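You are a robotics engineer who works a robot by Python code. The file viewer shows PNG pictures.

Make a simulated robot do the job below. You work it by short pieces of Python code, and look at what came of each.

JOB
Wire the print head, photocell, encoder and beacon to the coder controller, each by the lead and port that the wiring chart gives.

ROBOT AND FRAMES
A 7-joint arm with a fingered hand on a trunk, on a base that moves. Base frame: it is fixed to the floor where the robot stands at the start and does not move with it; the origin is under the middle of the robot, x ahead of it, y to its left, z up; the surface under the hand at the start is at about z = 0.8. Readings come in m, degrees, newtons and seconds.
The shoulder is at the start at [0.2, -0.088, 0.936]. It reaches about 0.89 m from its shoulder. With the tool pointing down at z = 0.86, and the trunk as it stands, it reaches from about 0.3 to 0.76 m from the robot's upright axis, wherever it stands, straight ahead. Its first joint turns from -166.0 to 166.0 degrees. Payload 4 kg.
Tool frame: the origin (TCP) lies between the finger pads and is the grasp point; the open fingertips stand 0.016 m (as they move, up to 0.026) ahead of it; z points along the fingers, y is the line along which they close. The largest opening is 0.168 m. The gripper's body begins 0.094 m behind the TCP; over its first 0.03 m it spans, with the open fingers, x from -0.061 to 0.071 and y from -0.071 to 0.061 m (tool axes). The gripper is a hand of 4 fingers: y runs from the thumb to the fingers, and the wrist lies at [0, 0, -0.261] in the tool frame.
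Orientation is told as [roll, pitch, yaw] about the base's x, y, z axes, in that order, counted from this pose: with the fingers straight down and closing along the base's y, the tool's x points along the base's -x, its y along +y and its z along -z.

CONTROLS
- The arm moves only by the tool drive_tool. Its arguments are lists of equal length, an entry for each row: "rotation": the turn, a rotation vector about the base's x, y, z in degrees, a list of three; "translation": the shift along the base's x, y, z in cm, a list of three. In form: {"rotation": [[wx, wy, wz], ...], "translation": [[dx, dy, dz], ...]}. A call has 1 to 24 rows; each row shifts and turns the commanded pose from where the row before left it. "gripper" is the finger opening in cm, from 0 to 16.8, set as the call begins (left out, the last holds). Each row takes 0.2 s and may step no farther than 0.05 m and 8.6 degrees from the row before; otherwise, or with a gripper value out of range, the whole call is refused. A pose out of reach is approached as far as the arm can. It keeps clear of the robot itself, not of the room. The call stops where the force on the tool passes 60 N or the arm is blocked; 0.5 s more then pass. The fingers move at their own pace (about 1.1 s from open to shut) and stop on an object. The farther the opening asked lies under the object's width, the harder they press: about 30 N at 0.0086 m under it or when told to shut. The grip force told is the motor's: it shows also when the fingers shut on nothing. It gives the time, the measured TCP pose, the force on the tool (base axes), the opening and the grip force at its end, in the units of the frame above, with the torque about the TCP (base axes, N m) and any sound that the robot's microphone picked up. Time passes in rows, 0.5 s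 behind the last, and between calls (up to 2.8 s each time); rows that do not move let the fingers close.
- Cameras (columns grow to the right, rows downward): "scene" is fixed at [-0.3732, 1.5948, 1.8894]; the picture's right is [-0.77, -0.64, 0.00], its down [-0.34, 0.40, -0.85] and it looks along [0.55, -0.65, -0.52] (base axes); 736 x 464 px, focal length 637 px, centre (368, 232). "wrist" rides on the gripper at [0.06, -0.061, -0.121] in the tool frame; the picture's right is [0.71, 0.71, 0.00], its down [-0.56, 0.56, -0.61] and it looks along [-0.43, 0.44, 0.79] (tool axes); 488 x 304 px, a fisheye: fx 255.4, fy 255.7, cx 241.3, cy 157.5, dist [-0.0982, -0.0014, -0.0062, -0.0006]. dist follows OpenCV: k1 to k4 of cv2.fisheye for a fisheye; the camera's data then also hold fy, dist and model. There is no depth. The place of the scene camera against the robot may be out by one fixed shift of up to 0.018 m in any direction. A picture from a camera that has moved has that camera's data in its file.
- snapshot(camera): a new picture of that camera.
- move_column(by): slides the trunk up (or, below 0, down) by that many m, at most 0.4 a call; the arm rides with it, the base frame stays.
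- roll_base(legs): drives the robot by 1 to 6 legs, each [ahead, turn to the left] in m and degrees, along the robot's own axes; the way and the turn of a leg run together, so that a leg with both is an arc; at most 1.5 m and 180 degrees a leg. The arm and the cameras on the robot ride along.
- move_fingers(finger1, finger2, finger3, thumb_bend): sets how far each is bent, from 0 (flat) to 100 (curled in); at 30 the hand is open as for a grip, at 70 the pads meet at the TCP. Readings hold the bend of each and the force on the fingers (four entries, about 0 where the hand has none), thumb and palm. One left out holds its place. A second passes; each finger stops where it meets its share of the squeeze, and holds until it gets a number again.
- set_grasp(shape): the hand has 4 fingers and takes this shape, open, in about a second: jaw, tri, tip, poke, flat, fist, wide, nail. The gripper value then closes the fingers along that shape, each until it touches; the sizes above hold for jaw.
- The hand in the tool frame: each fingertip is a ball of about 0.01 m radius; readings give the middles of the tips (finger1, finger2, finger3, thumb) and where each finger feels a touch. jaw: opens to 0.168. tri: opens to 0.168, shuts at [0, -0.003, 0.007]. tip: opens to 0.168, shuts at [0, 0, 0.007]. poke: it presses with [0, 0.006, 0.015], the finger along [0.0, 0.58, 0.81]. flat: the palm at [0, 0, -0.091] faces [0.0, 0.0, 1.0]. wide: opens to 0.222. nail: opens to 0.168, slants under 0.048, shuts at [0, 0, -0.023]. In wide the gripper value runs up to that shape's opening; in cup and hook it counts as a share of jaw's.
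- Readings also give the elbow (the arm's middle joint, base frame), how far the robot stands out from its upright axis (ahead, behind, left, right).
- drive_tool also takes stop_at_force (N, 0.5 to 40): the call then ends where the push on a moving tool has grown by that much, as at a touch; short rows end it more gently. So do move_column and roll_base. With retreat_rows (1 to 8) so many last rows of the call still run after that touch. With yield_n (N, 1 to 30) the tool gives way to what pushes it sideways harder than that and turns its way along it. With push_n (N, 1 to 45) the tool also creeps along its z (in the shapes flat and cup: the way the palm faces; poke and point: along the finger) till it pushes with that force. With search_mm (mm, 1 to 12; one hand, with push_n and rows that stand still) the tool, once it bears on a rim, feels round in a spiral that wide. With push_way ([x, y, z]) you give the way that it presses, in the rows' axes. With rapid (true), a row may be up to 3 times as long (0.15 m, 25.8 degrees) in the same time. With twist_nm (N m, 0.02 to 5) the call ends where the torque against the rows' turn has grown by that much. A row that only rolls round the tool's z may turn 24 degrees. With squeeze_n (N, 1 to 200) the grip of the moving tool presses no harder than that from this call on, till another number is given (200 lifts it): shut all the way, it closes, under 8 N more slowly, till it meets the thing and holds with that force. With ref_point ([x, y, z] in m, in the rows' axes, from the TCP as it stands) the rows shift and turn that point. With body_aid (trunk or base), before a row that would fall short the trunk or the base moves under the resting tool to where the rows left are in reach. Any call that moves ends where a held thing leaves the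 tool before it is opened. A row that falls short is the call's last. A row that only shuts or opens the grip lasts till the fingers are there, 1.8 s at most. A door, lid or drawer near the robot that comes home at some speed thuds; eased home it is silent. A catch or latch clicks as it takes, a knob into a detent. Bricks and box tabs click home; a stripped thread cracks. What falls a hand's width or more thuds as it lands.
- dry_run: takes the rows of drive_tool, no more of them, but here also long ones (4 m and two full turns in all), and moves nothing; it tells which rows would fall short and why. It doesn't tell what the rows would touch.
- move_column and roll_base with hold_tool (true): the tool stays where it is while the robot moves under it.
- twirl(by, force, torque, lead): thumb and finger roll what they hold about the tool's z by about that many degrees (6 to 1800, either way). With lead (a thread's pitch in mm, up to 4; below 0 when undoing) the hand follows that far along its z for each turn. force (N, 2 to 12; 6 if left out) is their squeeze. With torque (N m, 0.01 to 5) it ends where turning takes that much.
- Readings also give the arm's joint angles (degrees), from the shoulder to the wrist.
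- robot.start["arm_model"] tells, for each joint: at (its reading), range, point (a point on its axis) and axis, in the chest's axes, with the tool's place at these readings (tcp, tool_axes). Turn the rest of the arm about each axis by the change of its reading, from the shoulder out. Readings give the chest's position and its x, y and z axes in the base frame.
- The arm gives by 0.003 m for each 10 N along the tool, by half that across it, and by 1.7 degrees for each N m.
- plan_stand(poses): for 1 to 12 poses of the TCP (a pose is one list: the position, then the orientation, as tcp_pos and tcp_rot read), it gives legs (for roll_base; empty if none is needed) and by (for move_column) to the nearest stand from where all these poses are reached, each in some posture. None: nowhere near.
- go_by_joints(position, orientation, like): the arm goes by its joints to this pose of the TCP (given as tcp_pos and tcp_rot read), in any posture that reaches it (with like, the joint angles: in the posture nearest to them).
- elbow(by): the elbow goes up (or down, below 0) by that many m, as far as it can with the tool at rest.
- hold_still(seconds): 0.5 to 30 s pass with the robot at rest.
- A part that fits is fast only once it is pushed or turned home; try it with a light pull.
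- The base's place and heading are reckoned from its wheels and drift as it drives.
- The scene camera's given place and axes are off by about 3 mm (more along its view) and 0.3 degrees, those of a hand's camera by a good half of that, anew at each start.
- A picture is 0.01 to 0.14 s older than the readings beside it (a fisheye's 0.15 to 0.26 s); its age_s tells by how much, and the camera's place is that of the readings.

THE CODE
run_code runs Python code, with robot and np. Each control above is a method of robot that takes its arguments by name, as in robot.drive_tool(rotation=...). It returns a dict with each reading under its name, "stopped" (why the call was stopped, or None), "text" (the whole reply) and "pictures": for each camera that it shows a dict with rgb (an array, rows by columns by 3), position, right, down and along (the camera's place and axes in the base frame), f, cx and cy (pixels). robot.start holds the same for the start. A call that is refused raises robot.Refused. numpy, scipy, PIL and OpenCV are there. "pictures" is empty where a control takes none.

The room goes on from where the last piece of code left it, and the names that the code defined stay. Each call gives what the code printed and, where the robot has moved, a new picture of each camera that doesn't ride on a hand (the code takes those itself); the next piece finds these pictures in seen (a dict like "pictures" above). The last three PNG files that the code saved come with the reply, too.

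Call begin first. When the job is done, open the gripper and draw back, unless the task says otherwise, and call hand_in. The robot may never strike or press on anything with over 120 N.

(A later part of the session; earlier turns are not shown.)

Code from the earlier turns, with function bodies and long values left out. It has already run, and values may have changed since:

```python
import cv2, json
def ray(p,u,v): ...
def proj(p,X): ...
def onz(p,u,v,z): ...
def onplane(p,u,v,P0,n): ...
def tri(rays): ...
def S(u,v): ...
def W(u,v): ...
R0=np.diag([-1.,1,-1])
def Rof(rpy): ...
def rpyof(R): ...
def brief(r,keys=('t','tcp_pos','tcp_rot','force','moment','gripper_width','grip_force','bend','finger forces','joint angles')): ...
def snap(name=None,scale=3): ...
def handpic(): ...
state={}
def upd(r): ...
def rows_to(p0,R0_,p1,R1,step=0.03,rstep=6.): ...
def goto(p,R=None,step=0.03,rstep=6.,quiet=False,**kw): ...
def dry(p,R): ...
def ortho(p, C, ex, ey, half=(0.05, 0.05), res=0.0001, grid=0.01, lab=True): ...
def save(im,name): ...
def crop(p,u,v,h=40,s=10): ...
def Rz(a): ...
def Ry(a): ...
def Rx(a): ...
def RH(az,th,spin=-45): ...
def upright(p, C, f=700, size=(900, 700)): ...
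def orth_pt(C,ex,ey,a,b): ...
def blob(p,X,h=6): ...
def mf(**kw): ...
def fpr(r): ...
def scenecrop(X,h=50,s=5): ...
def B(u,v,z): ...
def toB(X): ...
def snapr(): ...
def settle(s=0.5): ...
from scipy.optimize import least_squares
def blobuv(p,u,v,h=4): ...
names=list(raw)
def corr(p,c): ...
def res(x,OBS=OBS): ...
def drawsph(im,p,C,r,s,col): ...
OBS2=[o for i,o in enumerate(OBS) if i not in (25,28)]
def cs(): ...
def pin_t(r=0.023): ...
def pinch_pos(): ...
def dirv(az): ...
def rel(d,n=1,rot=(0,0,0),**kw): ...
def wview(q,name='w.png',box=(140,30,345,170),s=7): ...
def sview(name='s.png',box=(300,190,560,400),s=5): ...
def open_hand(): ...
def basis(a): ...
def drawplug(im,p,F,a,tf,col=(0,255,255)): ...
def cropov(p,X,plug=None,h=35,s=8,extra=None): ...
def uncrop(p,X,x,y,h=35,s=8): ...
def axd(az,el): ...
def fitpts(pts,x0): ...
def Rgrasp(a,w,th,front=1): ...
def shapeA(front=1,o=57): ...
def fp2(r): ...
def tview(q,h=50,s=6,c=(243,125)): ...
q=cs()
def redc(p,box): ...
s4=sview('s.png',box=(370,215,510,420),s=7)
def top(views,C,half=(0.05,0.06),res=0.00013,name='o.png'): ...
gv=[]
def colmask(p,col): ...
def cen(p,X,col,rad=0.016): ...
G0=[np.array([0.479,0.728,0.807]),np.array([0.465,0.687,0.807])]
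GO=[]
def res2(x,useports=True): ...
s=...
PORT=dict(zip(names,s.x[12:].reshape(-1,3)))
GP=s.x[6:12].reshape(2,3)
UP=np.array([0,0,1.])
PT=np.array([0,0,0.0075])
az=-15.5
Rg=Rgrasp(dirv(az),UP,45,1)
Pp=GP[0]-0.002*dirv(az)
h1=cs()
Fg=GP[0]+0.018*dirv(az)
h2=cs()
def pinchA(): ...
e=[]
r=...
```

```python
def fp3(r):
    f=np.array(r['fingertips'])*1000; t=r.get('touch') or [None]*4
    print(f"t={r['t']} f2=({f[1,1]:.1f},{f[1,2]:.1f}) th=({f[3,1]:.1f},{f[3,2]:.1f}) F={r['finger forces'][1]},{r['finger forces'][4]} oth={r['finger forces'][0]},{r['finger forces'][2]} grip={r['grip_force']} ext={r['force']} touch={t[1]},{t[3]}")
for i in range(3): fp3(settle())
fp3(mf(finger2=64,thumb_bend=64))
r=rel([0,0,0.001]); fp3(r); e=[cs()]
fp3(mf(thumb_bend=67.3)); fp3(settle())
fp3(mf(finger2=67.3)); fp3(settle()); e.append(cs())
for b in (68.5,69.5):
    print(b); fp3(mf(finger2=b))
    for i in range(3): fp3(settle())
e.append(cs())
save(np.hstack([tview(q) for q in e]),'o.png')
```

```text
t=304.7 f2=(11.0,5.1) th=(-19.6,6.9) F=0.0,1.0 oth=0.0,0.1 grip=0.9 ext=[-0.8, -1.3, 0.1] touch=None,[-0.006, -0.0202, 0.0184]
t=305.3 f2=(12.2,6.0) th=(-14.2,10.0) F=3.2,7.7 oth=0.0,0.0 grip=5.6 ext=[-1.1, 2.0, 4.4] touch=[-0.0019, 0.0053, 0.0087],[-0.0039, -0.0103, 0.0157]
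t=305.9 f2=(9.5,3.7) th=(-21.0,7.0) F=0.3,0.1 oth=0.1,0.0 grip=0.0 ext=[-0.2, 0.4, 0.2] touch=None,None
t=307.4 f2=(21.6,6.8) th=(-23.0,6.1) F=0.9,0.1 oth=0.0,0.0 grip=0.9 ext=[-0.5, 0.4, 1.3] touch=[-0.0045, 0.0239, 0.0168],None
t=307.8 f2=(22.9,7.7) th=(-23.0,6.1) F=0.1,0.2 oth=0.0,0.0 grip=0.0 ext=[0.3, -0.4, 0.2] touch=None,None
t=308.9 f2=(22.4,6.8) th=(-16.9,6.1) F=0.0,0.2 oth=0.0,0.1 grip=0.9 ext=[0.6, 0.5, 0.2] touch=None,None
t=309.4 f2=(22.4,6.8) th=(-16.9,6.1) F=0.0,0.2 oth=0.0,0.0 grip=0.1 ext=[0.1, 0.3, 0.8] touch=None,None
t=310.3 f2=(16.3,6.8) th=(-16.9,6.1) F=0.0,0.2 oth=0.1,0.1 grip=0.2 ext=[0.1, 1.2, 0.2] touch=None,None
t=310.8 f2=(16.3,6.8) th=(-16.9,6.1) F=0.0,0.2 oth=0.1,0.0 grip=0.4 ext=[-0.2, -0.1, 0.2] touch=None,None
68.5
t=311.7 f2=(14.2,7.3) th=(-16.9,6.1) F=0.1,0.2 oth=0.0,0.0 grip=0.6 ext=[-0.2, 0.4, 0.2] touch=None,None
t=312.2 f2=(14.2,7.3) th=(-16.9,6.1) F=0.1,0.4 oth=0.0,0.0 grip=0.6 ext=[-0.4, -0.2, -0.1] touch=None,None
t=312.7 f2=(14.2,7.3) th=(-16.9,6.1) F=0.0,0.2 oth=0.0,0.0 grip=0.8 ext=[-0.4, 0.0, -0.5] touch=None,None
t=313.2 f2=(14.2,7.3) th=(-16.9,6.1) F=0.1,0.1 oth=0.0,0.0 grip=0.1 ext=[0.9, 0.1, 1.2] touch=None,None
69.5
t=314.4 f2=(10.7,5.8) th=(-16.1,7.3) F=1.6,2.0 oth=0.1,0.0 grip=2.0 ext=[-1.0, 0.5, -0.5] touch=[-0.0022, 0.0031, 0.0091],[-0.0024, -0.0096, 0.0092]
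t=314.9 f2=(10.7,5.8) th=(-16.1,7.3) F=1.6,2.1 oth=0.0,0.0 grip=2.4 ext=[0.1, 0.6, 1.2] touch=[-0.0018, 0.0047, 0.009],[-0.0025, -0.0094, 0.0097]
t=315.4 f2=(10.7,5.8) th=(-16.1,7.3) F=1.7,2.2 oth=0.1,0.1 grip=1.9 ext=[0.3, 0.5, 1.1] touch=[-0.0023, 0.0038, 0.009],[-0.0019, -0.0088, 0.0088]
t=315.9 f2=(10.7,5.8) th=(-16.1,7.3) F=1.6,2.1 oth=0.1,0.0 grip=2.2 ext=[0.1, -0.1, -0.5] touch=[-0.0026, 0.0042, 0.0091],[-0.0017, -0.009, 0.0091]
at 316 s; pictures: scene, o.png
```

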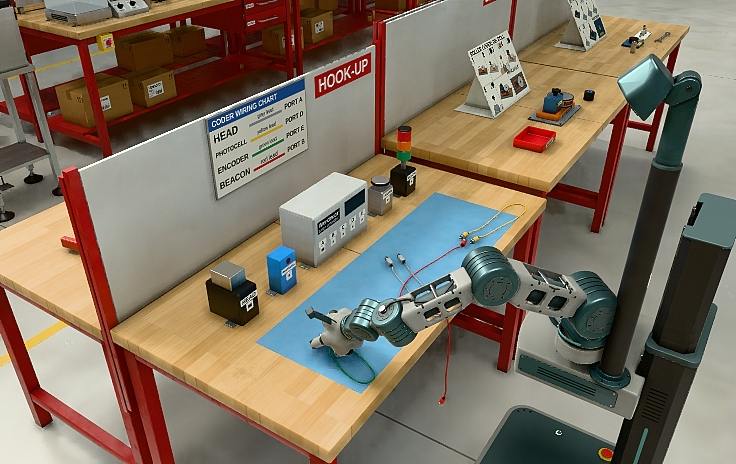

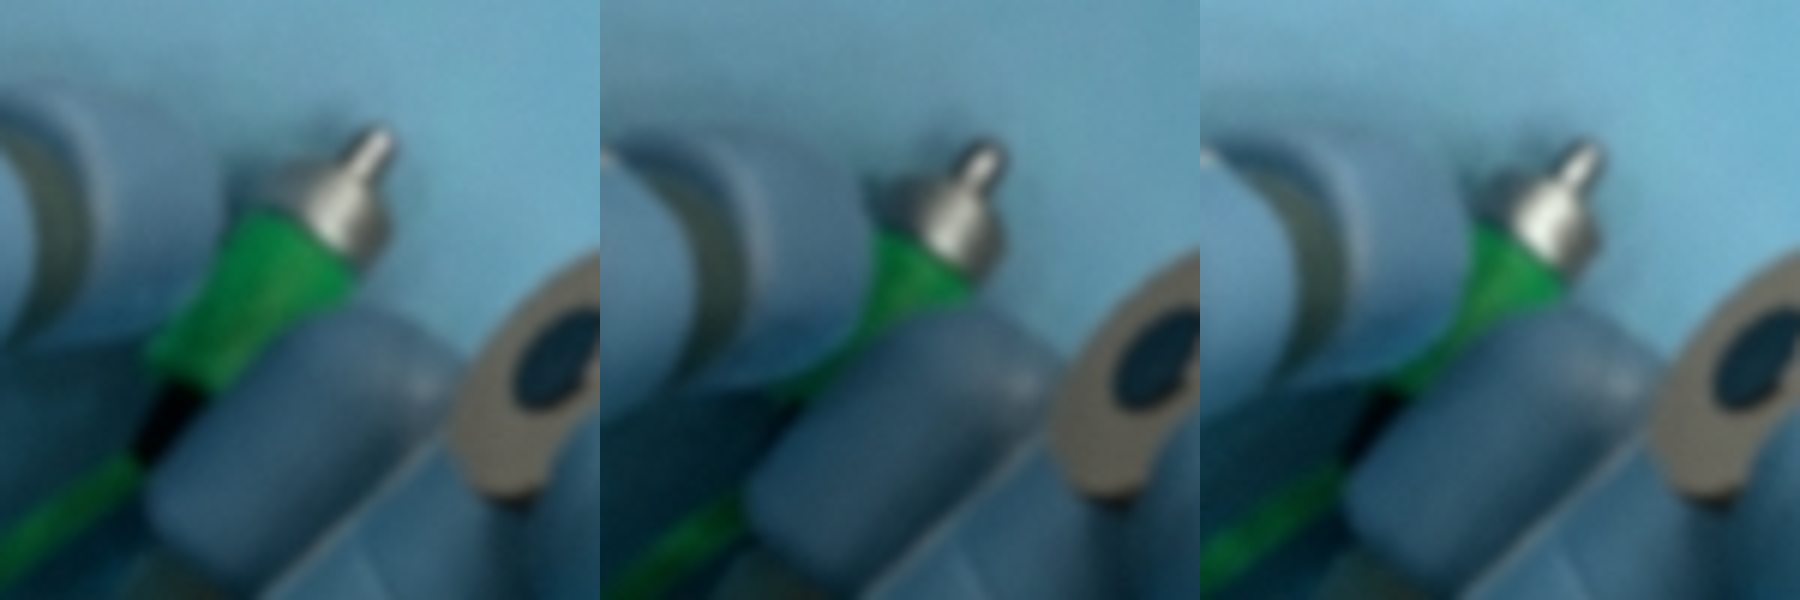

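```python
fp3(mf(finger2=66)); fp3(rel([0,0,-0.0008])); fp3(mf(thumb_bend=68.3)); fp3(settle())
e=[]
for b in (68,69,70,71.5):
    print(b); fp3(mf(finger2=b))
    for i in range(3): fp3(settle())
    e.append(cs())
save(np.hstack([tview(q,s=4) for q in e]),'o.png')
```

```text
t=316.8 f2=(17.6,6.1) th=(-16.1,7.3) F=0.0,0.2 oth=0.0,0.0 grip=0.1 ext=[-0.4, 0.5, 0.5] touch=None,None
t=317.5 f2=(17.6,6.1) th=(-14.9,7.1) F=0.0,0.0 oth=0.0,0.0 grip=0.0 ext=[0.0, 0.6, 0.1] touch=None,None
t=318.4 f2=(17.6,6.1) th=(-14.5,6.7) F=0.0,0.1 oth=0.0,0.0 grip=0.2 ext=[0.0, 0.0, 0.3] touch=None,None
t=318.9 f2=(17.6,6.1) th=(-14.5,6.7) F=0.0,0.1 oth=0.1,0.0 grip=0.4 ext=[-0.1, -0.2, 0.6] touch=None,None
68
t=320.2 f2=(15.6,7.6) th=(-12.8,5.6) F=2.2,2.1 oth=0.0,0.0 grip=1.9 ext=[0.0, 0.7, 1.7] touch=[-0.0017, 0.008, 0.0106],[-0.001, -0.0061, 0.0092]
t=320.8 f2=(10.5,6.8) th=(-16.8,8.7) F=1.8,2.8 oth=0.0,0.0 grip=2.3 ext=[-1.6, -0.4, 2.3] touch=[-0.0016, 0.0047, 0.01],[-0.0036, -0.0146, 0.0156]
t=321.4 f2=(18.4,7.0) th=(-7.3,3.2) F=1.6,1.2 oth=0.0,0.0 grip=1.3 ext=[0.8, 0.5, 0.1] touch=[-0.0032, 0.0132, 0.0104],[-0.0019, -0.0005, 0.0071]
t=322.1 f2=(14.9,6.5) th=(-14.0,7.1) F=1.4,1.4 oth=0.0,0.0 grip=1.3 ext=[1.1, -0.6, 1.3] touch=[-0.0018, 0.0066, 0.0095],[-0.002, -0.0056, 0.0086]
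69
t=323.8 f2=(15.7,8.4) th=(-11.4,7.4) F=2.8,4.5 oth=0.1,0.0 grip=3.5 ext=[-0.1, 1.2, 3.6] touch=[-0.0024, 0.0088, 0.0095],[-0.0022, -0.0041, 0.0111]
t=324.5 f2=(6.2,4.0) th=(-21.1,7.1) F=1.8,2.3 oth=0.1,0.1 grip=2.1 ext=[-0.2, -0.4, -0.2] touch=[-0.0015, -0.0013, 0.0085],[-0.0019, -0.0139, 0.0083]
t=325.1 f2=(17.0,8.4) th=(-11.2,5.8) F=2.6,1.2 oth=0.0,0.0 grip=1.6 ext=[-0.4, -1.4, 2.5] touch=[-0.0037, 0.0129, 0.0142],[-0.0019, -0.0038, 0.0099]
t=325.8 f2=(9.2,6.8) th=(-17.3,7.9) F=2.3,3.9 oth=0.0,0.0 grip=2.4 ext=[0.5, 1.0, 1.3] touch=[-0.002, 0.0023, 0.0085],[-0.002, -0.0109, 0.0107]
70
t=327.4 f2=(5.5,5.9) th=(-17.7,8.9) F=5.0,6.8 oth=0.0,0.0 grip=5.8 ext=[-0.2, 0.9, 4.0] touch=[-0.0016, 0.0003, 0.0088],[-0.0018, -0.0121, 0.0091]
t=328.1 f2=(5.5,5.9) th=(-17.7,8.9) F=4.8,7.0 oth=0.0,0.0 grip=5.7 ext=[0.0, 1.2, 4.4] touch=[-0.0021, -0.0001, 0.0087],[-0.0017, -0.012, 0.0104]
t=328.7 f2=(5.5,5.9) th=(-17.7,8.9) F=4.8,7.0 oth=0.0,0.1 grip=5.9 ext=[0.0, 1.8, 3.5] touch=[-0.0018, -0.0007, 0.0088],[-0.0023, -0.0128, 0.0103]
t=329.4 f2=(5.5,5.9) th=(-17.7,8.9) F=4.8,7.0 oth=0.0,0.0 grip=5.9 ext=[0.3, 1.2, 3.5] touch=[-0.0017, -0.0007, 0.0093],[-0.002, -0.0121, 0.0103]
71.5
t=330.6 f2=(9.1,7.4) th=(-16.6,8.0) F=6.0,4.4 oth=0.0,0.1 grip=5.1 ext=[-1.9, 0.3, 4.6] touch=[-0.0019, 0.0024, 0.0089],[-0.0012, -0.0088, 0.0102]
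t=331.1 f2=(6.4,6.1) th=(-16.7,9.3) F=7.6,6.1 oth=0.0,0.0 grip=6.8 ext=[-0.1, -1.5, 4.1] touch=[-0.0021, 0.001, 0.0074],[-0.0021, -0.0112, 0.0104]
t=331.6 f2=(6.4,6.1) th=(-16.7,9.3) F=7.5,6.1 oth=0.0,0.0 grip=7.0 ext=[-0.7, -0.4, 3.5] touch=[-0.0022, 0.0014, 0.0078],[-0.0018, -0.0114, 0.0099]
t=332.1 f2=(6.4,6.1) th=(-16.7,9.3) F=7.7,6.1 oth=0.1,0.0 grip=7.0 ext=[-1.7, -0.8, 3.7] touch=[-0.0019, 0.0008, 0.0077],[-0.0021, -0.0109, 0.0101]
at 332 s; pictures: scene, o.png
```

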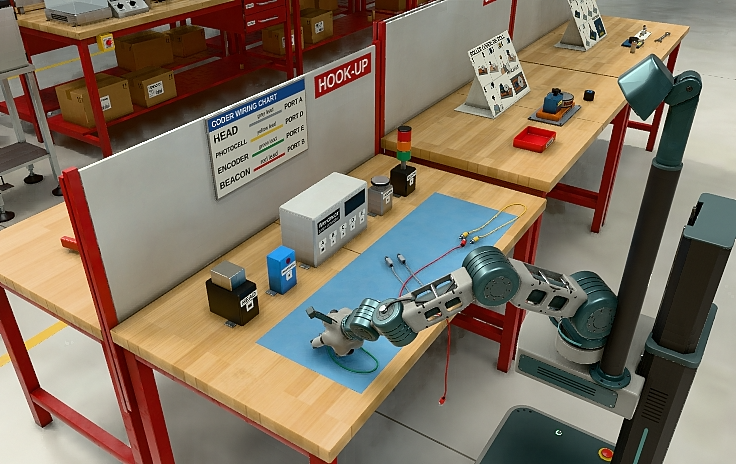

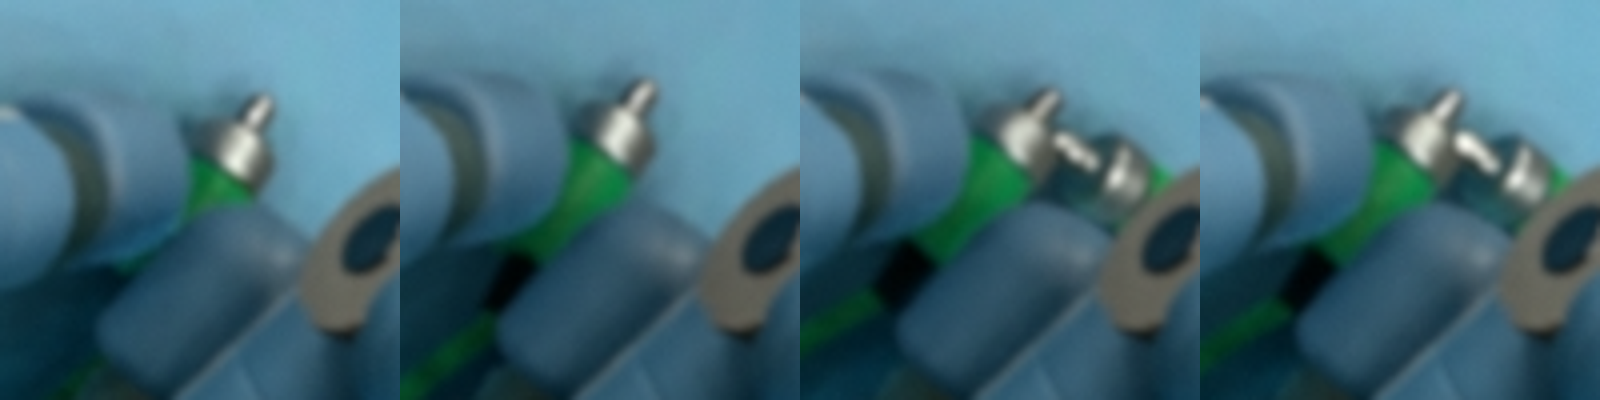

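```python
e=[]
for dz in (0.003,0.005,0.012):
    r=rel([0,0,dz],n=3); fp3(r); print(r['stopped']); fp3(settle()); e.append(cs())
save(np.hstack([tview(q,s=5) for q in e]),'o.png')
sview('s.png',box=(290,290,410,400),s=8);
```

```text
t=332.8 f2=(6.6,5.2) th=(-17.7,9.1) F=4.8,5.0 oth=0.0,0.0 grip=4.9 ext=[-1.0, 0.3, -0.6] touch=[-0.0018, 0.001, 0.0089],[-0.0016, -0.0106, 0.0098]
None
t=333.3 f2=(3.2,3.0) th=(-17.4,8.0) F=3.4,3.1 oth=0.0,0.0 grip=2.8 ext=[0.0, 0.1, 3.6] touch=[-0.0036, -0.0006, 0.0081],[-0.0045, -0.0111, 0.0121]
t=334.3 f2=(10.0,7.1) th=(-12.9,7.1) F=1.4,1.6 oth=0.1,0.1 grip=1.1 ext=[-0.2, 0.2, 1.1] touch=[-0.0033, 0.0043, 0.0102],[-0.0038, -0.0071, 0.0099]
stopped in row 3: the held thing left the tool; the commanded pose is now the measured one
t=334.8 f2=(4.1,3.0) th=(-15.1,7.9) F=4.1,2.6 oth=0.0,0.0 grip=3.5 ext=[0.1, -1.8, 2.0] touch=[-0.0047, 0.0025, 0.0104],[-0.0048, -0.0091, 0.0109]
t=335.9 f2=(7.9,4.8) th=(-13.2,7.0) F=0.0,0.1 oth=0.0,0.1 grip=0.1 ext=[-0.1, 0.1, 0.1] touch=None,None
stopped in row 3: the held thing left the tool; the commanded pose is now the measured one
t=336.4 f2=(6.8,5.8) th=(-13.2,7.0) F=0.0,0.0 oth=0.1,0.0 grip=0.0 ext=[-0.5, 0.0, 0.0] touch=None,None
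at 336 s; pictures: scene, o.png, s.png
```

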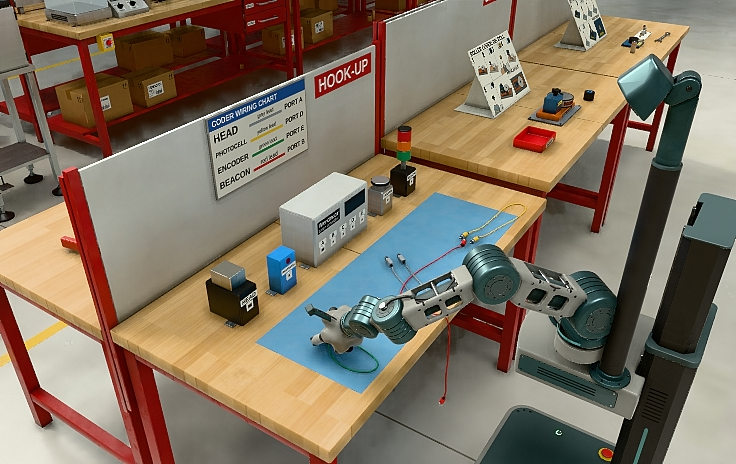

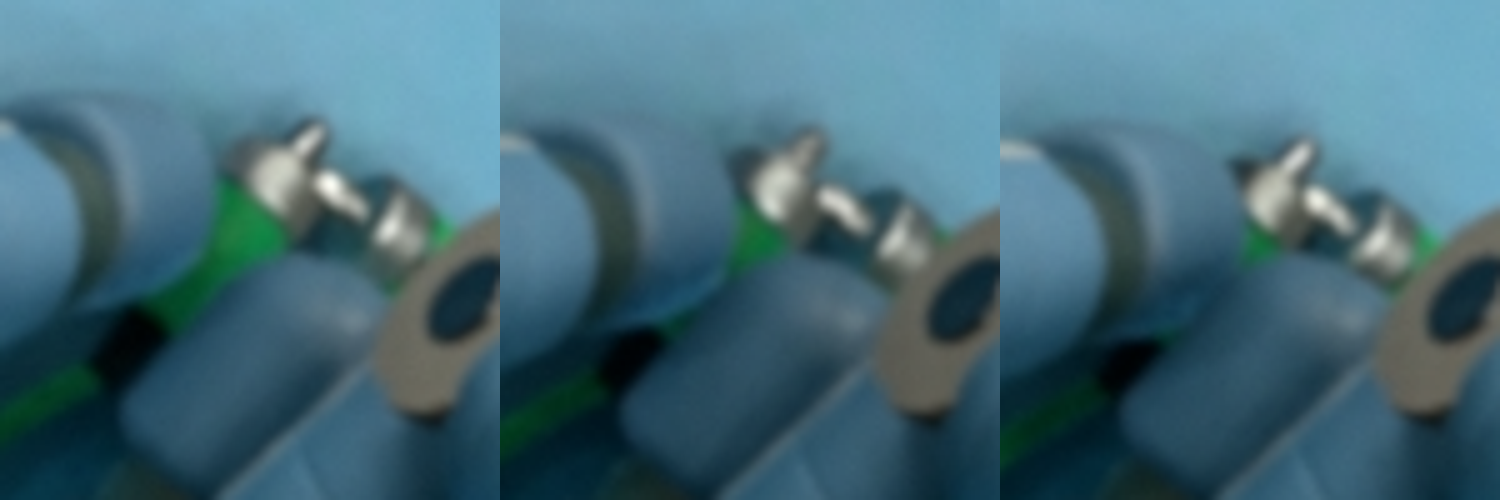

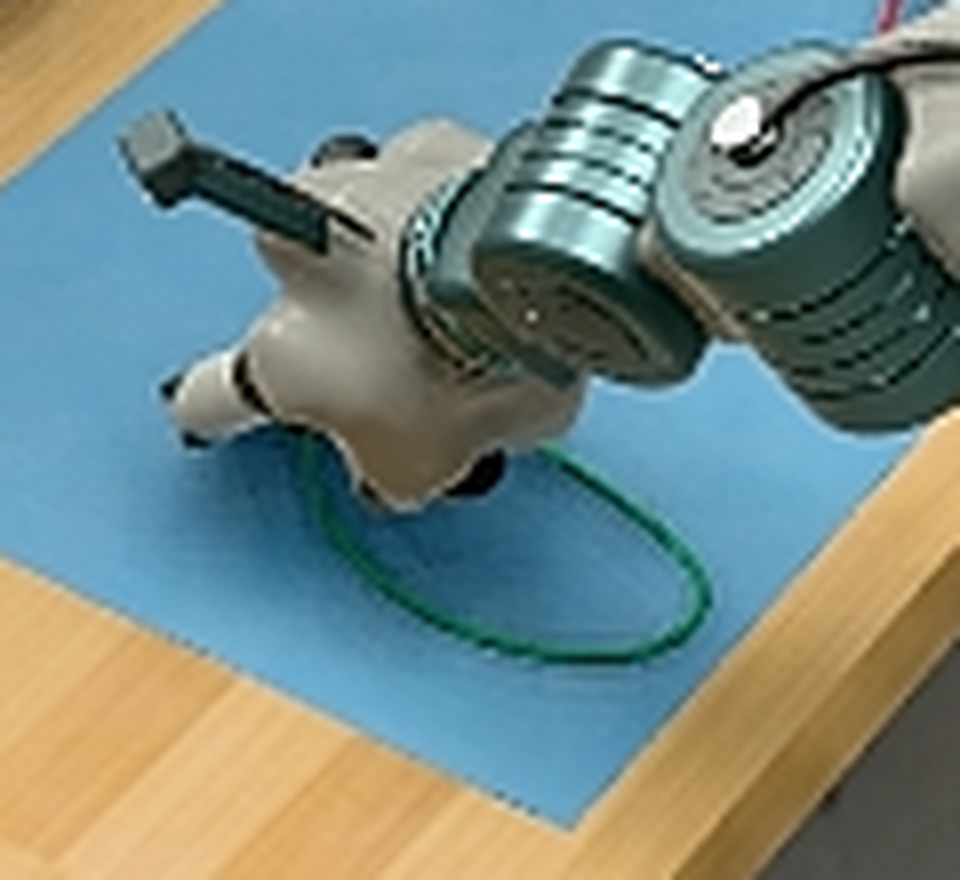

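```python
r=rel([0,0,0.06],n=4)
def openA(front=1):
    a,b=('finger1','finger3') if front==1 else ('finger3','finger1')
    mf(finger2=45,thumb_bend=45); mf(**{b:45}); settle(0.7); mf(**{a:45}); settle(1.2); upd(robot.set_grasp(shape='jaw'))
r=goto([0.48,0.71,0.90],Rz(170)@R0,quiet=True)
openA()
r=goto([0.48,0.71,0.87],Rz(-150)@R0); settle(); a1=cs()
top((a1,),[0.47,0.70,0.807],half=(0.1,0.08),res=0.0002)
print(tri([ray(q,1153/3,399/3),ray(s4,441.4,400.5)]))
```

```text
t:348.1 | tcp_pos:[0.4811, 0.7106, 0.8721] | tcp_rot:[0.3, 0.0, -149.8] | force:[0.4, -0.5, 0.7] | moment:[0.01, 0.02, -0.03] | gripper_width:0.1669 | grip_force:0.0 | bend:[30.0, 30.0, 30.0, 29.0] | finger forces:[0.0, 0.0, 0.1, 0.1, 0.0, 0.1] | joint angles:[-79.2, 55.3, 54.0, 41.7, 2.3, 84.2, 88.1] STOP: None
(array([0.3026, 0.4487, 0.5057]), [np.float64(0.0038382632874694794), np.float64(0.003838263287469415)])
at 349 s; pictures: scene, o.png
```

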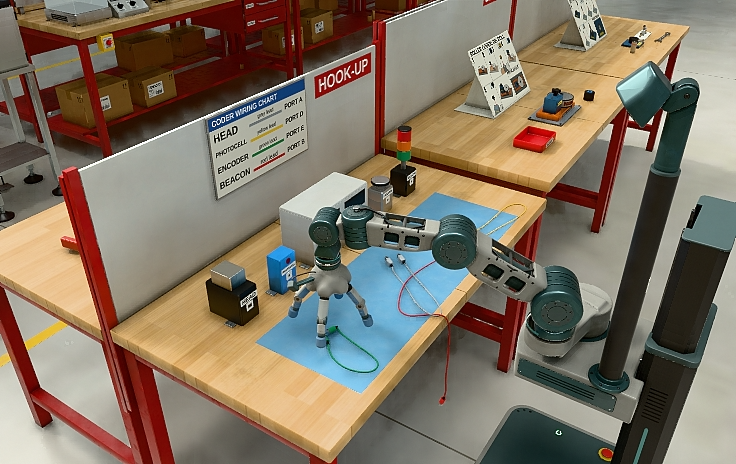

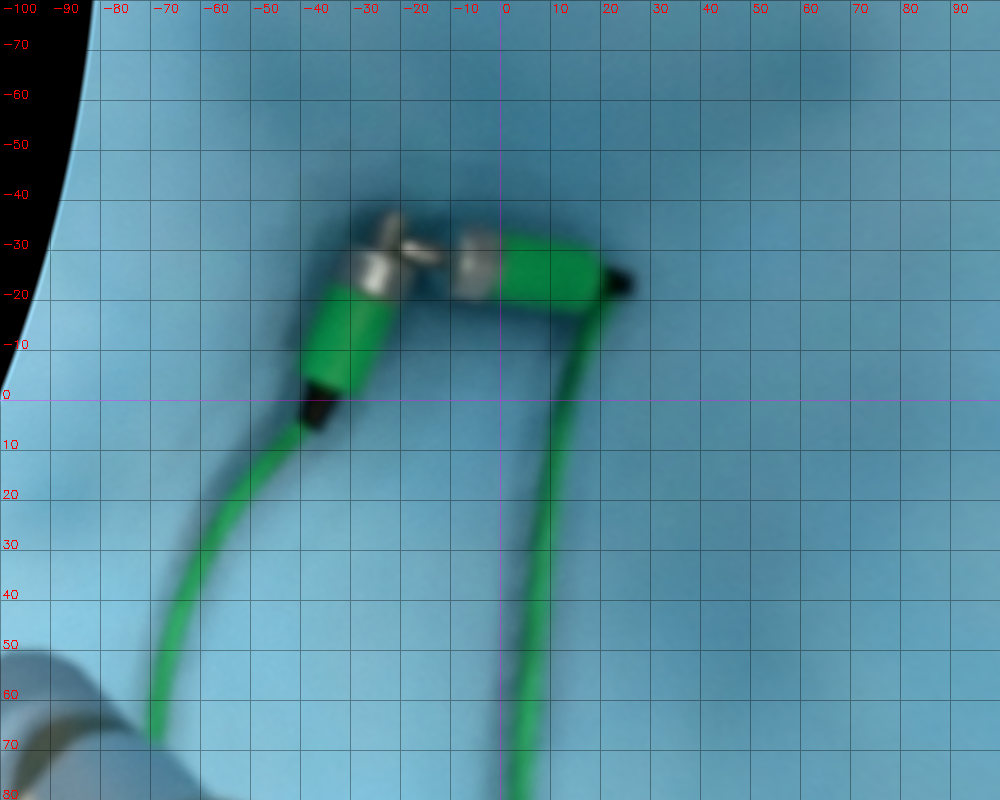

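```python
def Rg13(a,w,th,front=2):
    a=np.array(a,float);a/=np.linalg.norm(a); w=np.array(w,float); w=w-a*(a@w); w/=np.linalg.norm(w)
    t=np.radians(th); z=a*np.sin(t)-w*np.cos(t); y=(1 if front==2 else -1)*(a*np.cos(t)+w*np.sin(t))
    return np.array([np.cross(y,z),y,z]).T
def shape13(front=2,o=63):
    mf(finger1=45,finger2=45,finger3=45,thumb_bend=45)
    a,b=('finger2','thumb_bend') if front==2 else ('thumb_bend','finger2')
    mf(**{a:100}); settle(2); mf(**{b:85}); settle(1.5); r=mf(finger1=o,finger3=o); r=settle(0.5); fpr(r)
def fq(r):
    f=np.array(r['fingertips'])*1000; t=r.get('touch') or [None]*4
    print(f"t={r['t']} f1=({f[0,0]:.1f},{f[0,2]:.1f}) f3=({f[2,0]:.1f},{f[2,2]:.1f}) F={r['finger forces'][0]},{r['finger forces'][2]} oth={r['finger forces'][1]},{r['finger forces'][4]} grip={r['grip_force']} ext={r['force']} touch={t[0]},{t[2]}",r['stopped'] or '')
r=goto([0.48,0.72,0.90],Rz(-120)@R0,quiet=True)
shape13(2,63.5)
az=-21.4; Rg=Rg13(dirv(az),UP,50,2)
Pp=np.array([0.482,0.7305,0.812])-0.002*dirv(az); Fg=np.array([0.482,0.7305,0.807])+0.018*dirv(az)
print(dry(Pp-Rg@PT,Rg))
r=goto(Pp+[0,0,0.03]-Rg@PT,Rg); settle(); h1=cs()
r=goto(Pp+[0,0,0.010]-Rg@PT,Rg,step=0.01,stop_at_force=2); settle(); h2=cs()
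save(np.hstack([cropov(c,Pp,(Fg,dirv(az)),h=60,s=6) for c in (h1,h2)]),'o.png')
```

```text
[63.0, 99.0, 63.0, 85.0] [0.0, 0.0, 0.0, 0.0, 0.0, 0.0] [[0.0252, 0.0004, 0.0066], [0.0004, -0.0225, -0.0522], [-0.0248, 0.0001, 0.0066], [-0.0002, 0.0093, -0.0072]] 0.0146 0.0
every row is in reach
fingertips at the last pose, as now bent (base frame): [[0.49, 0.755, 0.812], [0.426, 0.754, 0.834], [0.472, 0.709, 0.813], [0.477, 0.734, 0.829]]
t:361.2 | tcp_pos:[0.4751, 0.7349, 0.8461] | tcp_rot:[49.7, -0.5, -111.2] | force:[0.1, -0.3, 0.6] | moment:[0.01, -0.01, 0.02] | gripper_width:0.0146 | grip_force:0.1 | bend:[63.0, 99.0, 63.0, 85.0] | finger forces:[0.1, 0.0, 0.1, 0.0, 0.0, 0.0] | joint angles:[-92.4, 41.1, 56.1, 69.0, 57.1, 26.7, 38.6] STOP: None
t:362.9 | tcp_pos:[0.4766, 0.7339, 0.8274] | tcp_rot:[50.2, 0.3, -111.7] | force:[0.0, -0.6, 0.1] | moment:[-0.02, 0.02, 0.03] | gripper_width:0.0146 | grip_force:0.0 | bend:[63.0, 99.0, 63.0, 85.0] | finger forces:[0.1, 0.1, 0.0, 0.1, 0.1, 0.0] | joint angles:[-92.7, 41.6, 58.3, 69.6, 56.2, 24.7, 42.0] STOP: None
at 363 s; pictures: scene, o.png
```

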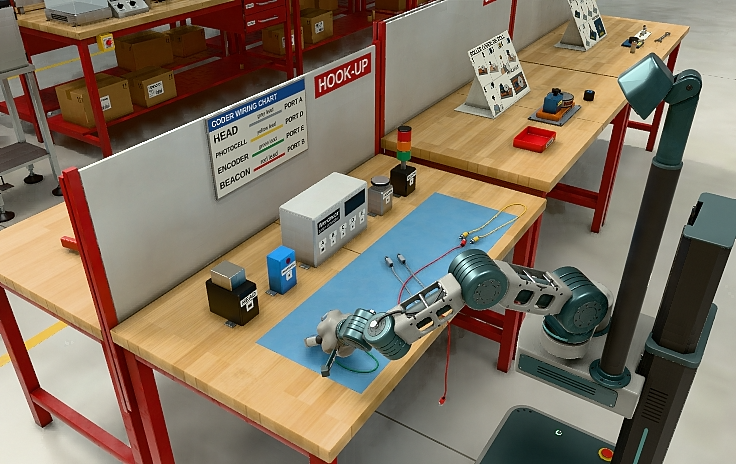

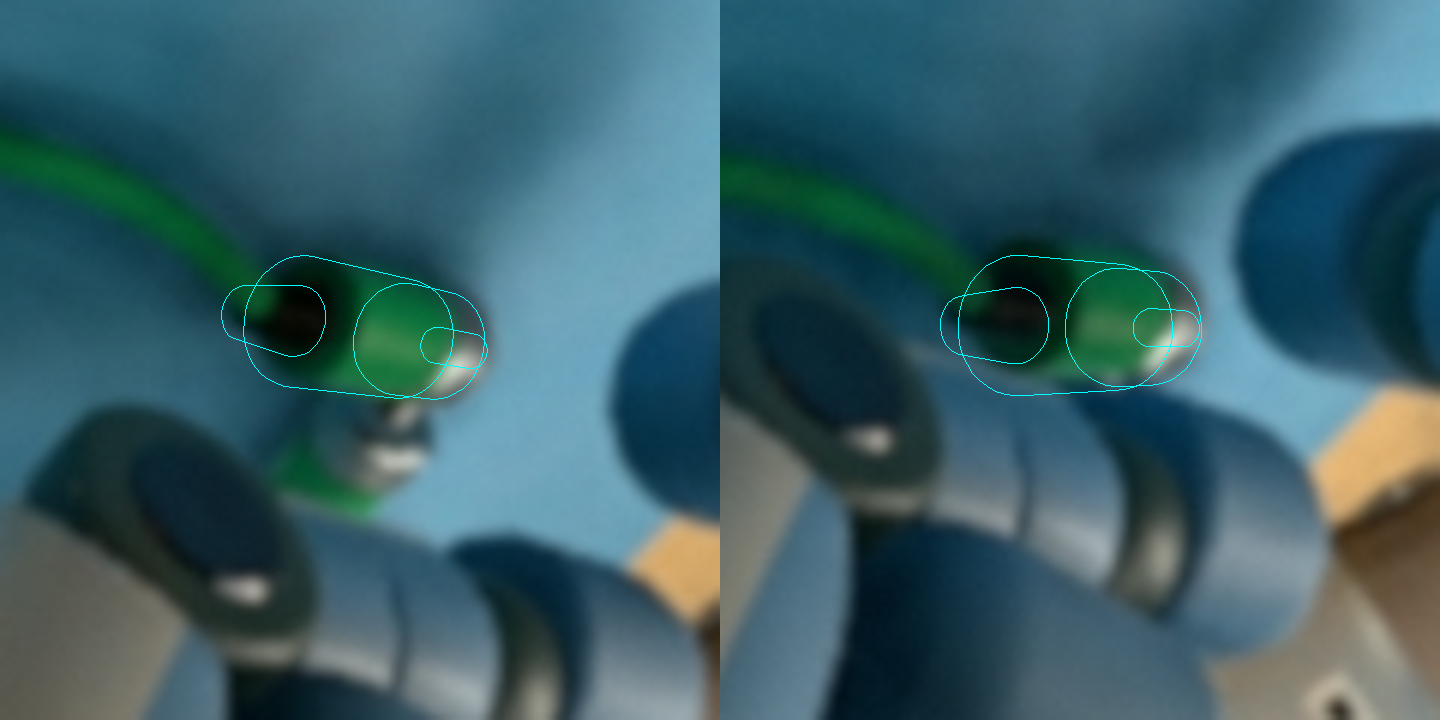

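```python
fpr(mf(thumb_bend=92))
r=rel([0,0,-0.016],n=16,stop_at_force=2); fq(r); print(state['p']+state['R']@PT-Pp)
r=rel([0,0,0.0005]); fq(r)
e=[]
for b in (66.5,67.5,68.2):
    print(b); fq(mf(finger1=b,finger3=b)); fq(settle()); 
    if b>68: fq(settle()); fq(settle())
    e.append(cs())
save(np.hstack([tview(q,s=5) for q in e]),'o.png')
```

```text
[63.0, 99.0, 63.0, 92.0] [0.1, 0.0, 0.0, 0.0, 0.0, 0.0] [[0.0252, 0.0004, 0.0066], [0.0006, -0.0196, -0.0529], [-0.0248, 0.0005, 0.0067], [0.0004, 0.0165, -0.0135]] 0.0207 0.0
t=367.7 f1=(25.2,6.6) f3=(-24.8,6.7) F=0.0,1.0 oth=0.0,0.0 grip=0.1 ext=[0.8, 1.5, 1.3] touch=None,[-0.0251, -0.0057, 0.0182] stopped in row 15: the force on the tool changed by as much as was asked; the commanded pose now lies on the row's line, as far along as the tool got
[ 0.0013  0.0008 -0.    ]
t=368.3 f1=(23.8,6.9) f3=(-24.8,6.7) F=0.1,0.8 oth=0.1,0.1 grip=0.1 ext=[-0.3, -0.7, 0.7] touch=None,[-0.0247, -0.0058, 0.0181] 
66.5
t=369.6 f1=(18.7,7.2) f3=(-18.6,5.9) F=0.3,0.3 oth=0.0,0.0 grip=0.1 ext=[0.0, 0.9, -0.3] touch=None,None 
t=370.1 f1=(18.7,7.2) f3=(-18.6,5.9) F=0.3,0.3 oth=0.0,0.0 grip=0.3 ext=[0.0, 1.0, 0.2] touch=None,None 
67.5
t=371.3 f1=(16.1,6.2) f3=(-15.5,7.6) F=0.1,0.6 oth=0.0,0.0 grip=0.1 ext=[0.4, -0.1, 1.0] touch=None,[-0.0152, -0.0049, 0.0174] 
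t=371.9 f1=(16.1,6.9) f3=(-15.4,6.8) F=0.1,0.0 oth=0.0,0.0 grip=0.0 ext=[-0.3, -0.7, -0.7] touch=None,None 
68.2
t=373.1 f1=(14.2,7.2) f3=(-13.3,7.7) F=2.7,3.6 oth=0.0,0.0 grip=3.2 ext=[0.1, -0.2, 1.2] touch=[0.0075, -0.002, 0.0091],[-0.0075, -0.0013, 0.0094] 
t=373.6 f1=(14.2,7.2) f3=(-13.7,7.3) F=2.8,3.3 oth=0.1,0.1 grip=3.1 ext=[0.9, -0.6, 2.0] touch=[0.0066, -0.0023, 0.0083],[-0.0062, -0.0016, 0.009] 
t=374.1 f1=(14.2,7.2) f3=(-13.7,7.3) F=2.9,3.3 oth=0.1,0.0 grip=3.2 ext=[1.0, -0.5, 0.8] touch=[0.007, -0.0019, 0.0086],[-0.0055, -0.0014, 0.0092] 
t=374.6 f1=(14.2,7.2) f3=(-13.7,7.3) F=2.8,3.3 oth=0.0,0.0 grip=3.1 ext=[0.9, -0.9, 1.0] touch=[0.0067, -0.002, 0.009],[-0.0057, -0.0019, 0.0091]
at 375 s; pictures: scene, o.png
```

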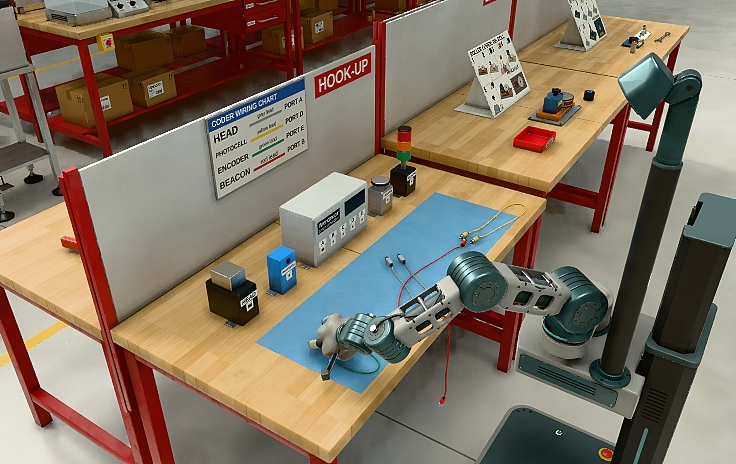

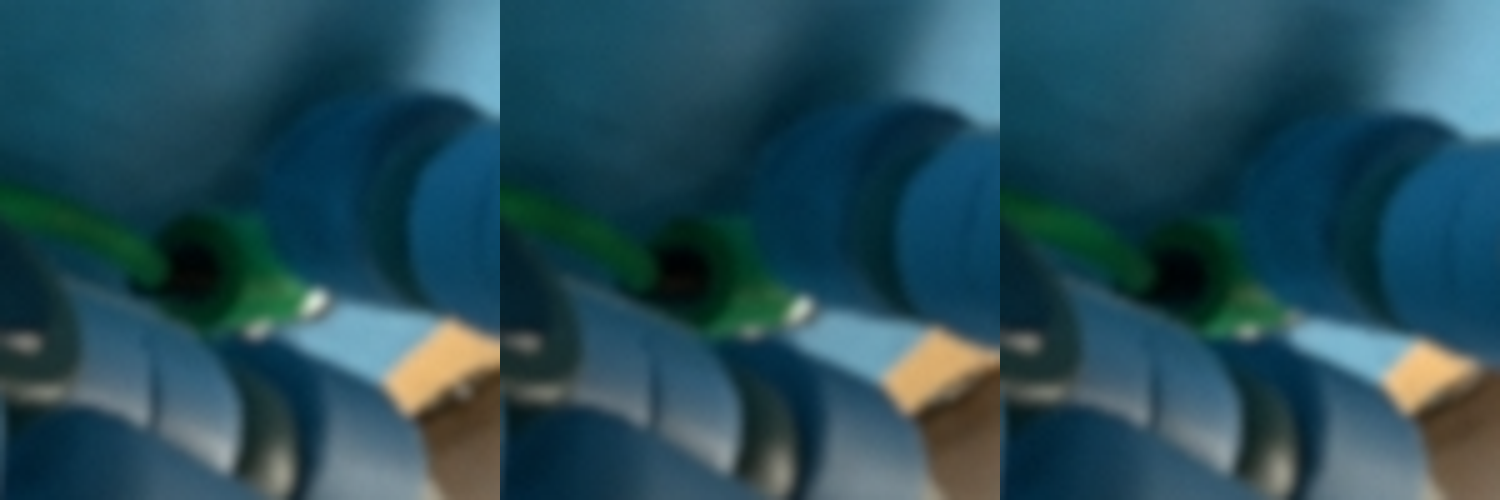

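```python
e=[]
for dz in (0.002,0.003,0.005):
    r=rel([0,0,dz],n=2); fq(r); fq(settle()); e.append(cs())
save(np.hstack([tview(q,s=5) for q in e]),'o.png')
```

```text
t=375.5 f1=(14.2,7.2) f3=(-13.7,7.3) F=2.6,2.8 oth=0.0,0.1 grip=2.8 ext=[-0.2, 0.0, -0.8] touch=[0.0073, -0.002, 0.0088],[-0.0059, -0.0023, 0.0091] 
t=376.0 f1=(14.2,7.2) f3=(-12.1,7.2) F=2.7,2.9 oth=0.0,0.0 grip=2.4 ext=[-0.2, 0.0, -0.4] touch=[0.007, -0.0023, 0.0093],[-0.0063, -0.0016, 0.0095] 
t=376.7 f1=(14.2,7.2) f3=(-14.0,7.1) F=2.6,2.7 oth=0.0,0.0 grip=3.1 ext=[0.5, -0.7, -0.2] touch=[0.0075, -0.0017, 0.0095],[-0.0067, -0.0027, 0.0091] 
t=377.2 f1=(14.2,7.2) f3=(-13.1,6.6) F=2.6,2.8 oth=0.0,0.1 grip=2.7 ext=[0.2, 0.3, 0.0] touch=[0.0063, -0.0028, 0.0091],[-0.0067, -0.002, 0.0083] 
t=378.0 f1=(14.2,7.2) f3=(-14.2,6.6) F=2.7,2.8 oth=0.0,0.0 grip=2.0 ext=[-0.3, 0.6, -0.4] touch=[0.0072, -0.0024, 0.0094],[-0.0068, -0.0018, 0.0088] 
t=378.5 f1=(14.2,7.2) f3=(-14.2,6.6) F=2.7,2.8 oth=0.0,0.1 grip=2.9 ext=[0.4, -0.7, -0.8] touch=[0.0073, -0.0015, 0.0094],[-0.0061, -0.0019, 0.0093]
at 378 s; pictures: scene, o.png
```

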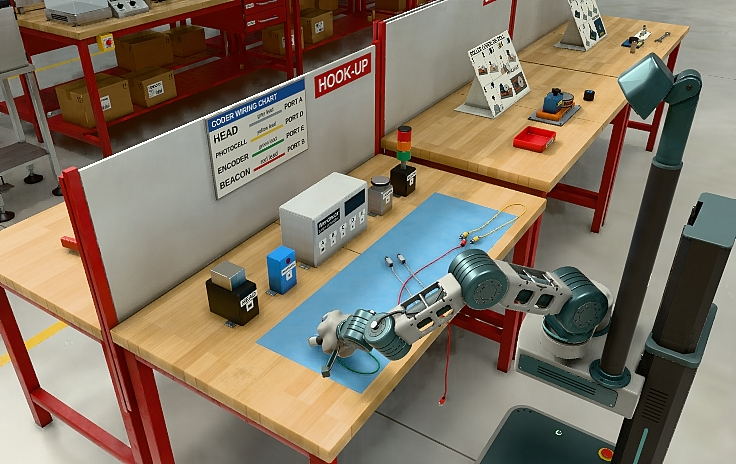

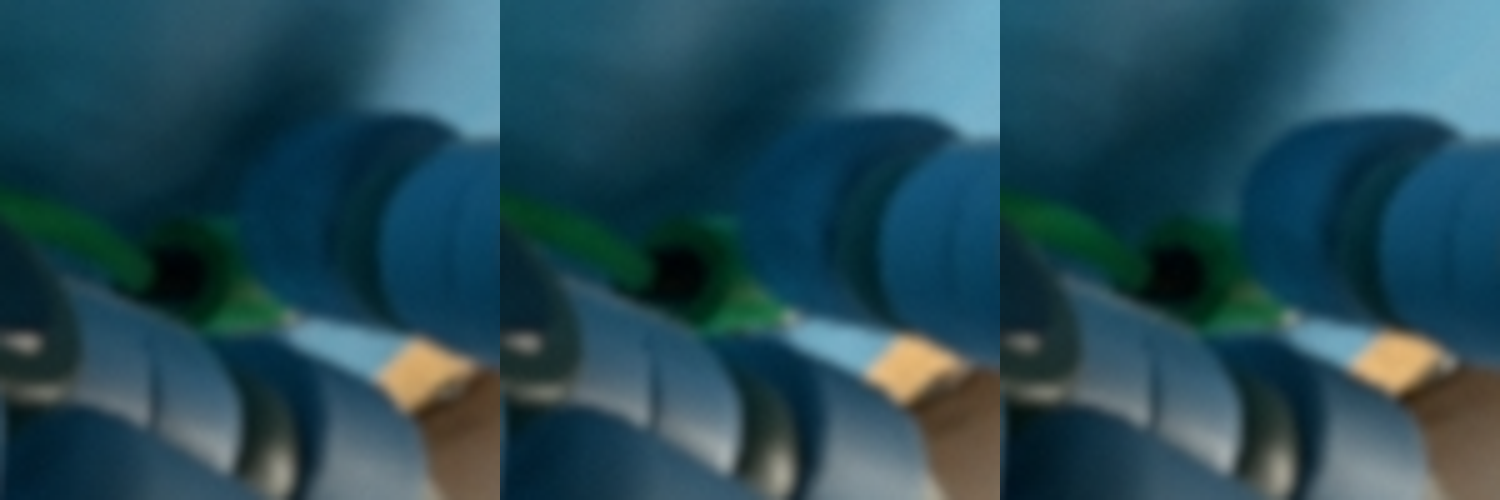

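```python
r=rel([0,0,0.02],n=3); fq(r)
r=rel([0.10,0.03,0],n=10); fq(r)
r=rel([0,0,-0.026],n=5,stop_at_force=2); fq(r)
e=[cs()]
for b in (68.8,69.4,70):
    print(b); r=mf(finger1=b,finger3=b); fq(r); L=[r]
    for i in range(3): r=settle(); fq(r); L.append(r)
    e.append(cs())
    xs=[x['fingertips'][0][0] for x in L]
    if np.ptp(xs)>0.003 or r['finger forces'][0]<1: break
save(np.hstack([tview(q,s=4) for q in e]),'o.png')
```

```text
t=379.5 f1=(14.2,7.2) f3=(-13.3,7.1) F=2.6,2.8 oth=0.0,0.0 grip=2.7 ext=[0.3, -0.2, 0.3] touch=[0.008, -0.0017, 0.0093],[-0.0057, -0.0021, 0.0092] 
t=382.1 f1=(14.2,7.2) f3=(-13.3,7.1) F=2.6,2.7 oth=0.0,0.0 grip=2.5 ext=[-0.6, 0.1, -0.2] touch=[0.0069, -0.0026, 0.0089],[-0.0059, -0.0023, 0.0091] 
t=383.8 f1=(14.2,7.2) f3=(-13.3,7.1) F=2.4,2.7 oth=0.0,0.1 grip=2.6 ext=[0.1, -0.2, 0.5] touch=[0.007, -0.0024, 0.0099],[-0.0056, -0.0025, 0.0091] 
68.8
t=385.0 f1=(13.3,5.9) f3=(-13.6,5.5) F=1.5,1.8 oth=0.0,0.1 grip=1.7 ext=[-0.4, 0.1, -0.2] touch=[0.0063, -0.0032, 0.0078],[-0.0071, -0.002, 0.0081] 
t=385.5 f1=(13.9,5.5) f3=(-13.6,5.5) F=1.8,1.8 oth=0.1,0.0 grip=1.5 ext=[1.1, -0.4, -0.3] touch=[0.0053, -0.0018, 0.0079],[-0.0069, -0.0028, 0.008] 
t=386.0 f1=(13.9,5.5) f3=(-13.6,5.5) F=1.7,1.7 oth=0.1,0.1 grip=1.8 ext=[0.0, -0.6, -0.5] touch=[0.0066, -0.0022, 0.0082],[-0.0074, -0.0015, 0.0083] 
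t=386.5 f1=(13.9,5.5) f3=(-13.6,5.5) F=1.6,1.7 oth=0.0,0.0 grip=1.8 ext=[0.1, 0.4, 0.1] touch=[0.0057, -0.002, 0.0079],[-0.0073, -0.0022, 0.0083] 
69.4
t=387.4 f1=(13.1,9.2) f3=(-12.8,9.0) F=5.4,5.7 oth=0.1,0.0 grip=5.8 ext=[-0.3, 0.7, -1.4] touch=[0.0057, -0.0016, 0.0111],[-0.0054, -0.0014, 0.0099] 
t=388.1 f1=(13.3,8.2) f3=(-11.6,9.3) F=5.5,5.6 oth=0.0,0.0 grip=5.5 ext=[-0.3, 0.3, -0.7] touch=[0.0057, -0.0022, 0.0105],[-0.0061, -0.0017, 0.0104] 
t=388.8 f1=(13.3,8.2) f3=(-11.6,9.3) F=5.5,5.5 oth=0.0,0.1 grip=5.6 ext=[0.0, -0.4, 0.1] touch=[0.0064, -0.0021, 0.0103],[-0.0059, -0.0018, 0.009] 
t=389.4 f1=(13.3,8.2) f3=(-11.6,9.3) F=5.5,5.6 oth=0.1,0.0 grip=5.8 ext=[-0.4, -0.1, -0.7] touch=[0.0064, -0.0016, 0.0097],[-0.0064, -0.0018, 0.0106] 
70
t=390.6 f1=(11.3,8.2) f3=(-13.1,8.4) F=7.4,7.6 oth=0.0,0.0 grip=7.1 ext=[0.2, 0.0, 0.9] touch=[0.0059, -0.002, 0.0091],[-0.0069, -0.0016, 0.0085] 
t=391.1 f1=(11.3,8.2) f3=(-13.1,8.4) F=7.6,7.7 oth=0.0,0.0 grip=7.6 ext=[0.8, -0.3, -0.1] touch=[0.0043, -0.0018, 0.0088],[-0.0061, -0.0021, 0.0088] 
t=391.6 f1=(11.3,8.2) f3=(-13.1,8.4) F=7.5,7.8 oth=0.0,0.1 grip=7.4 ext=[-0.1, -0.1, -1.8] touch=[0.0053, -0.0012, 0.0087],[-0.0074, -0.0019, 0.0084] 
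t=392.1 f1=(11.3,8.2) f3=(-13.1,8.4) F=7.4,7.7 oth=0.0,0.0 grip=7.4 ext=[0.0, -0.7, -0.8] touch=[0.0055, -0.0025, 0.009],[-0.0068, -0.0018, 0.0096]
at 392 s; pictures: scene, o.png
```

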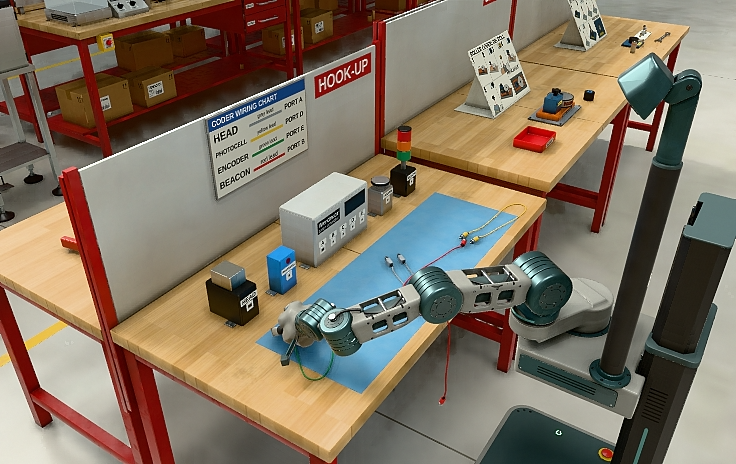

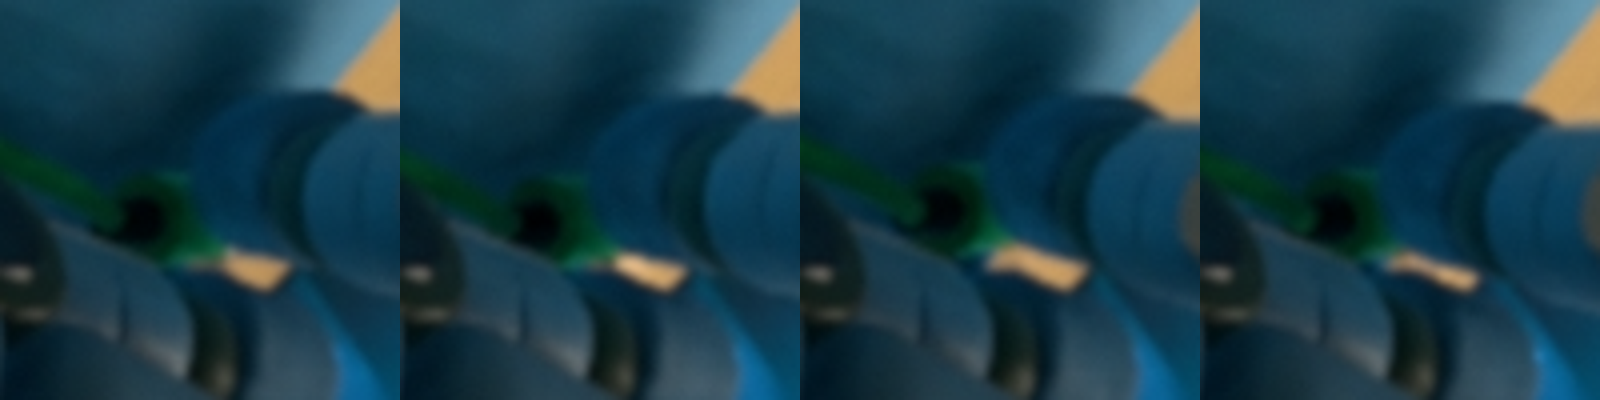

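```python
PT=np.array([0,0,0.009])
def gp(P,R,**kw):
    kw.setdefault('quiet',True); return goto(np.array(P)-R@PT,R,**kw)
def here(): return state['p']+state['R']@PT
RP=Rg13(dirv(7.1),UP,50,2)
r=gp(B(0.64,0.66,1.0),Rg,step=0.015); fq(r)
print(dry(B(0.66,0.6,1.33),RP))
r=gp(B(0.66,0.62,1.33),RP,step=0.02); fq(r); brief(r)
fq(settle(1.5))
sview('s.png',box=(200,40,520,400),s=4);
```

```text
t=395.3 f1=(11.3,8.2) f3=(-13.1,8.4) F=7.4,7.5 oth=0.1,0.0 grip=7.5 ext=[-0.5, -0.4, -0.7] touch=[0.0051, -0.0021, 0.0092],[-0.0074, -0.0017, 0.0091] 
would fall short: row 2, 4, 5, 6, 7, 8, 9 (row 2: joint 5 at its end (1 is at the shoulder); short by 0.038 m and 3.0 degrees; no clear posture reaches the last pose from here; it does with the tool turned by [16.0, -19.0, 16.0] degrees about the base axes; with body_aid the robot looks for a place from which the rows are in reach)
fingertips at the last pose, as now bent (base frame): [[0.591, 0.686, 1.328], [0.534, 0.668, 1.351], [0.595, 0.662, 1.327], [0.587, 0.674, 1.354]]
t=396.5 f1=(11.3,8.2) f3=(-13.1,8.4) F=7.4,7.6 oth=0.0,0.1 grip=7.5 ext=[0.4, 0.0, 0.5] touch=[0.0053, -0.002, 0.0088],[-0.0069, -0.0019, 0.0082] 
t:396.5 | tcp_pos:[0.5535, 0.7276, 1.0237] | tcp_rot:[50.1, 0.1, -109.6] | force:[0.4, 0.0, 0.5] | moment:[0.04, 0.01, -0.01] | gripper_width:0.0138 | grip_force:7.5 | bend:[69.0, 99.0, 68.0, 92.0] | finger forces:[7.4, 0.0, 7.6, 0.1, 0.1, 0.0] | joint angles:[-55.1, -1.1, 52.2, 35.9, 83.9, 40.1, -2.4] STOP: None
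t=398.1 f1=(11.3,8.2) f3=(-13.1,8.4) F=7.3,7.6 oth=0.1,0.1 grip=7.2 ext=[0.6, 0.8, -0.2] touch=[0.005, -0.0025, 0.0096],[-0.0069, -0.0015, 0.009]
at 398 s; pictures: scene, s.png
```

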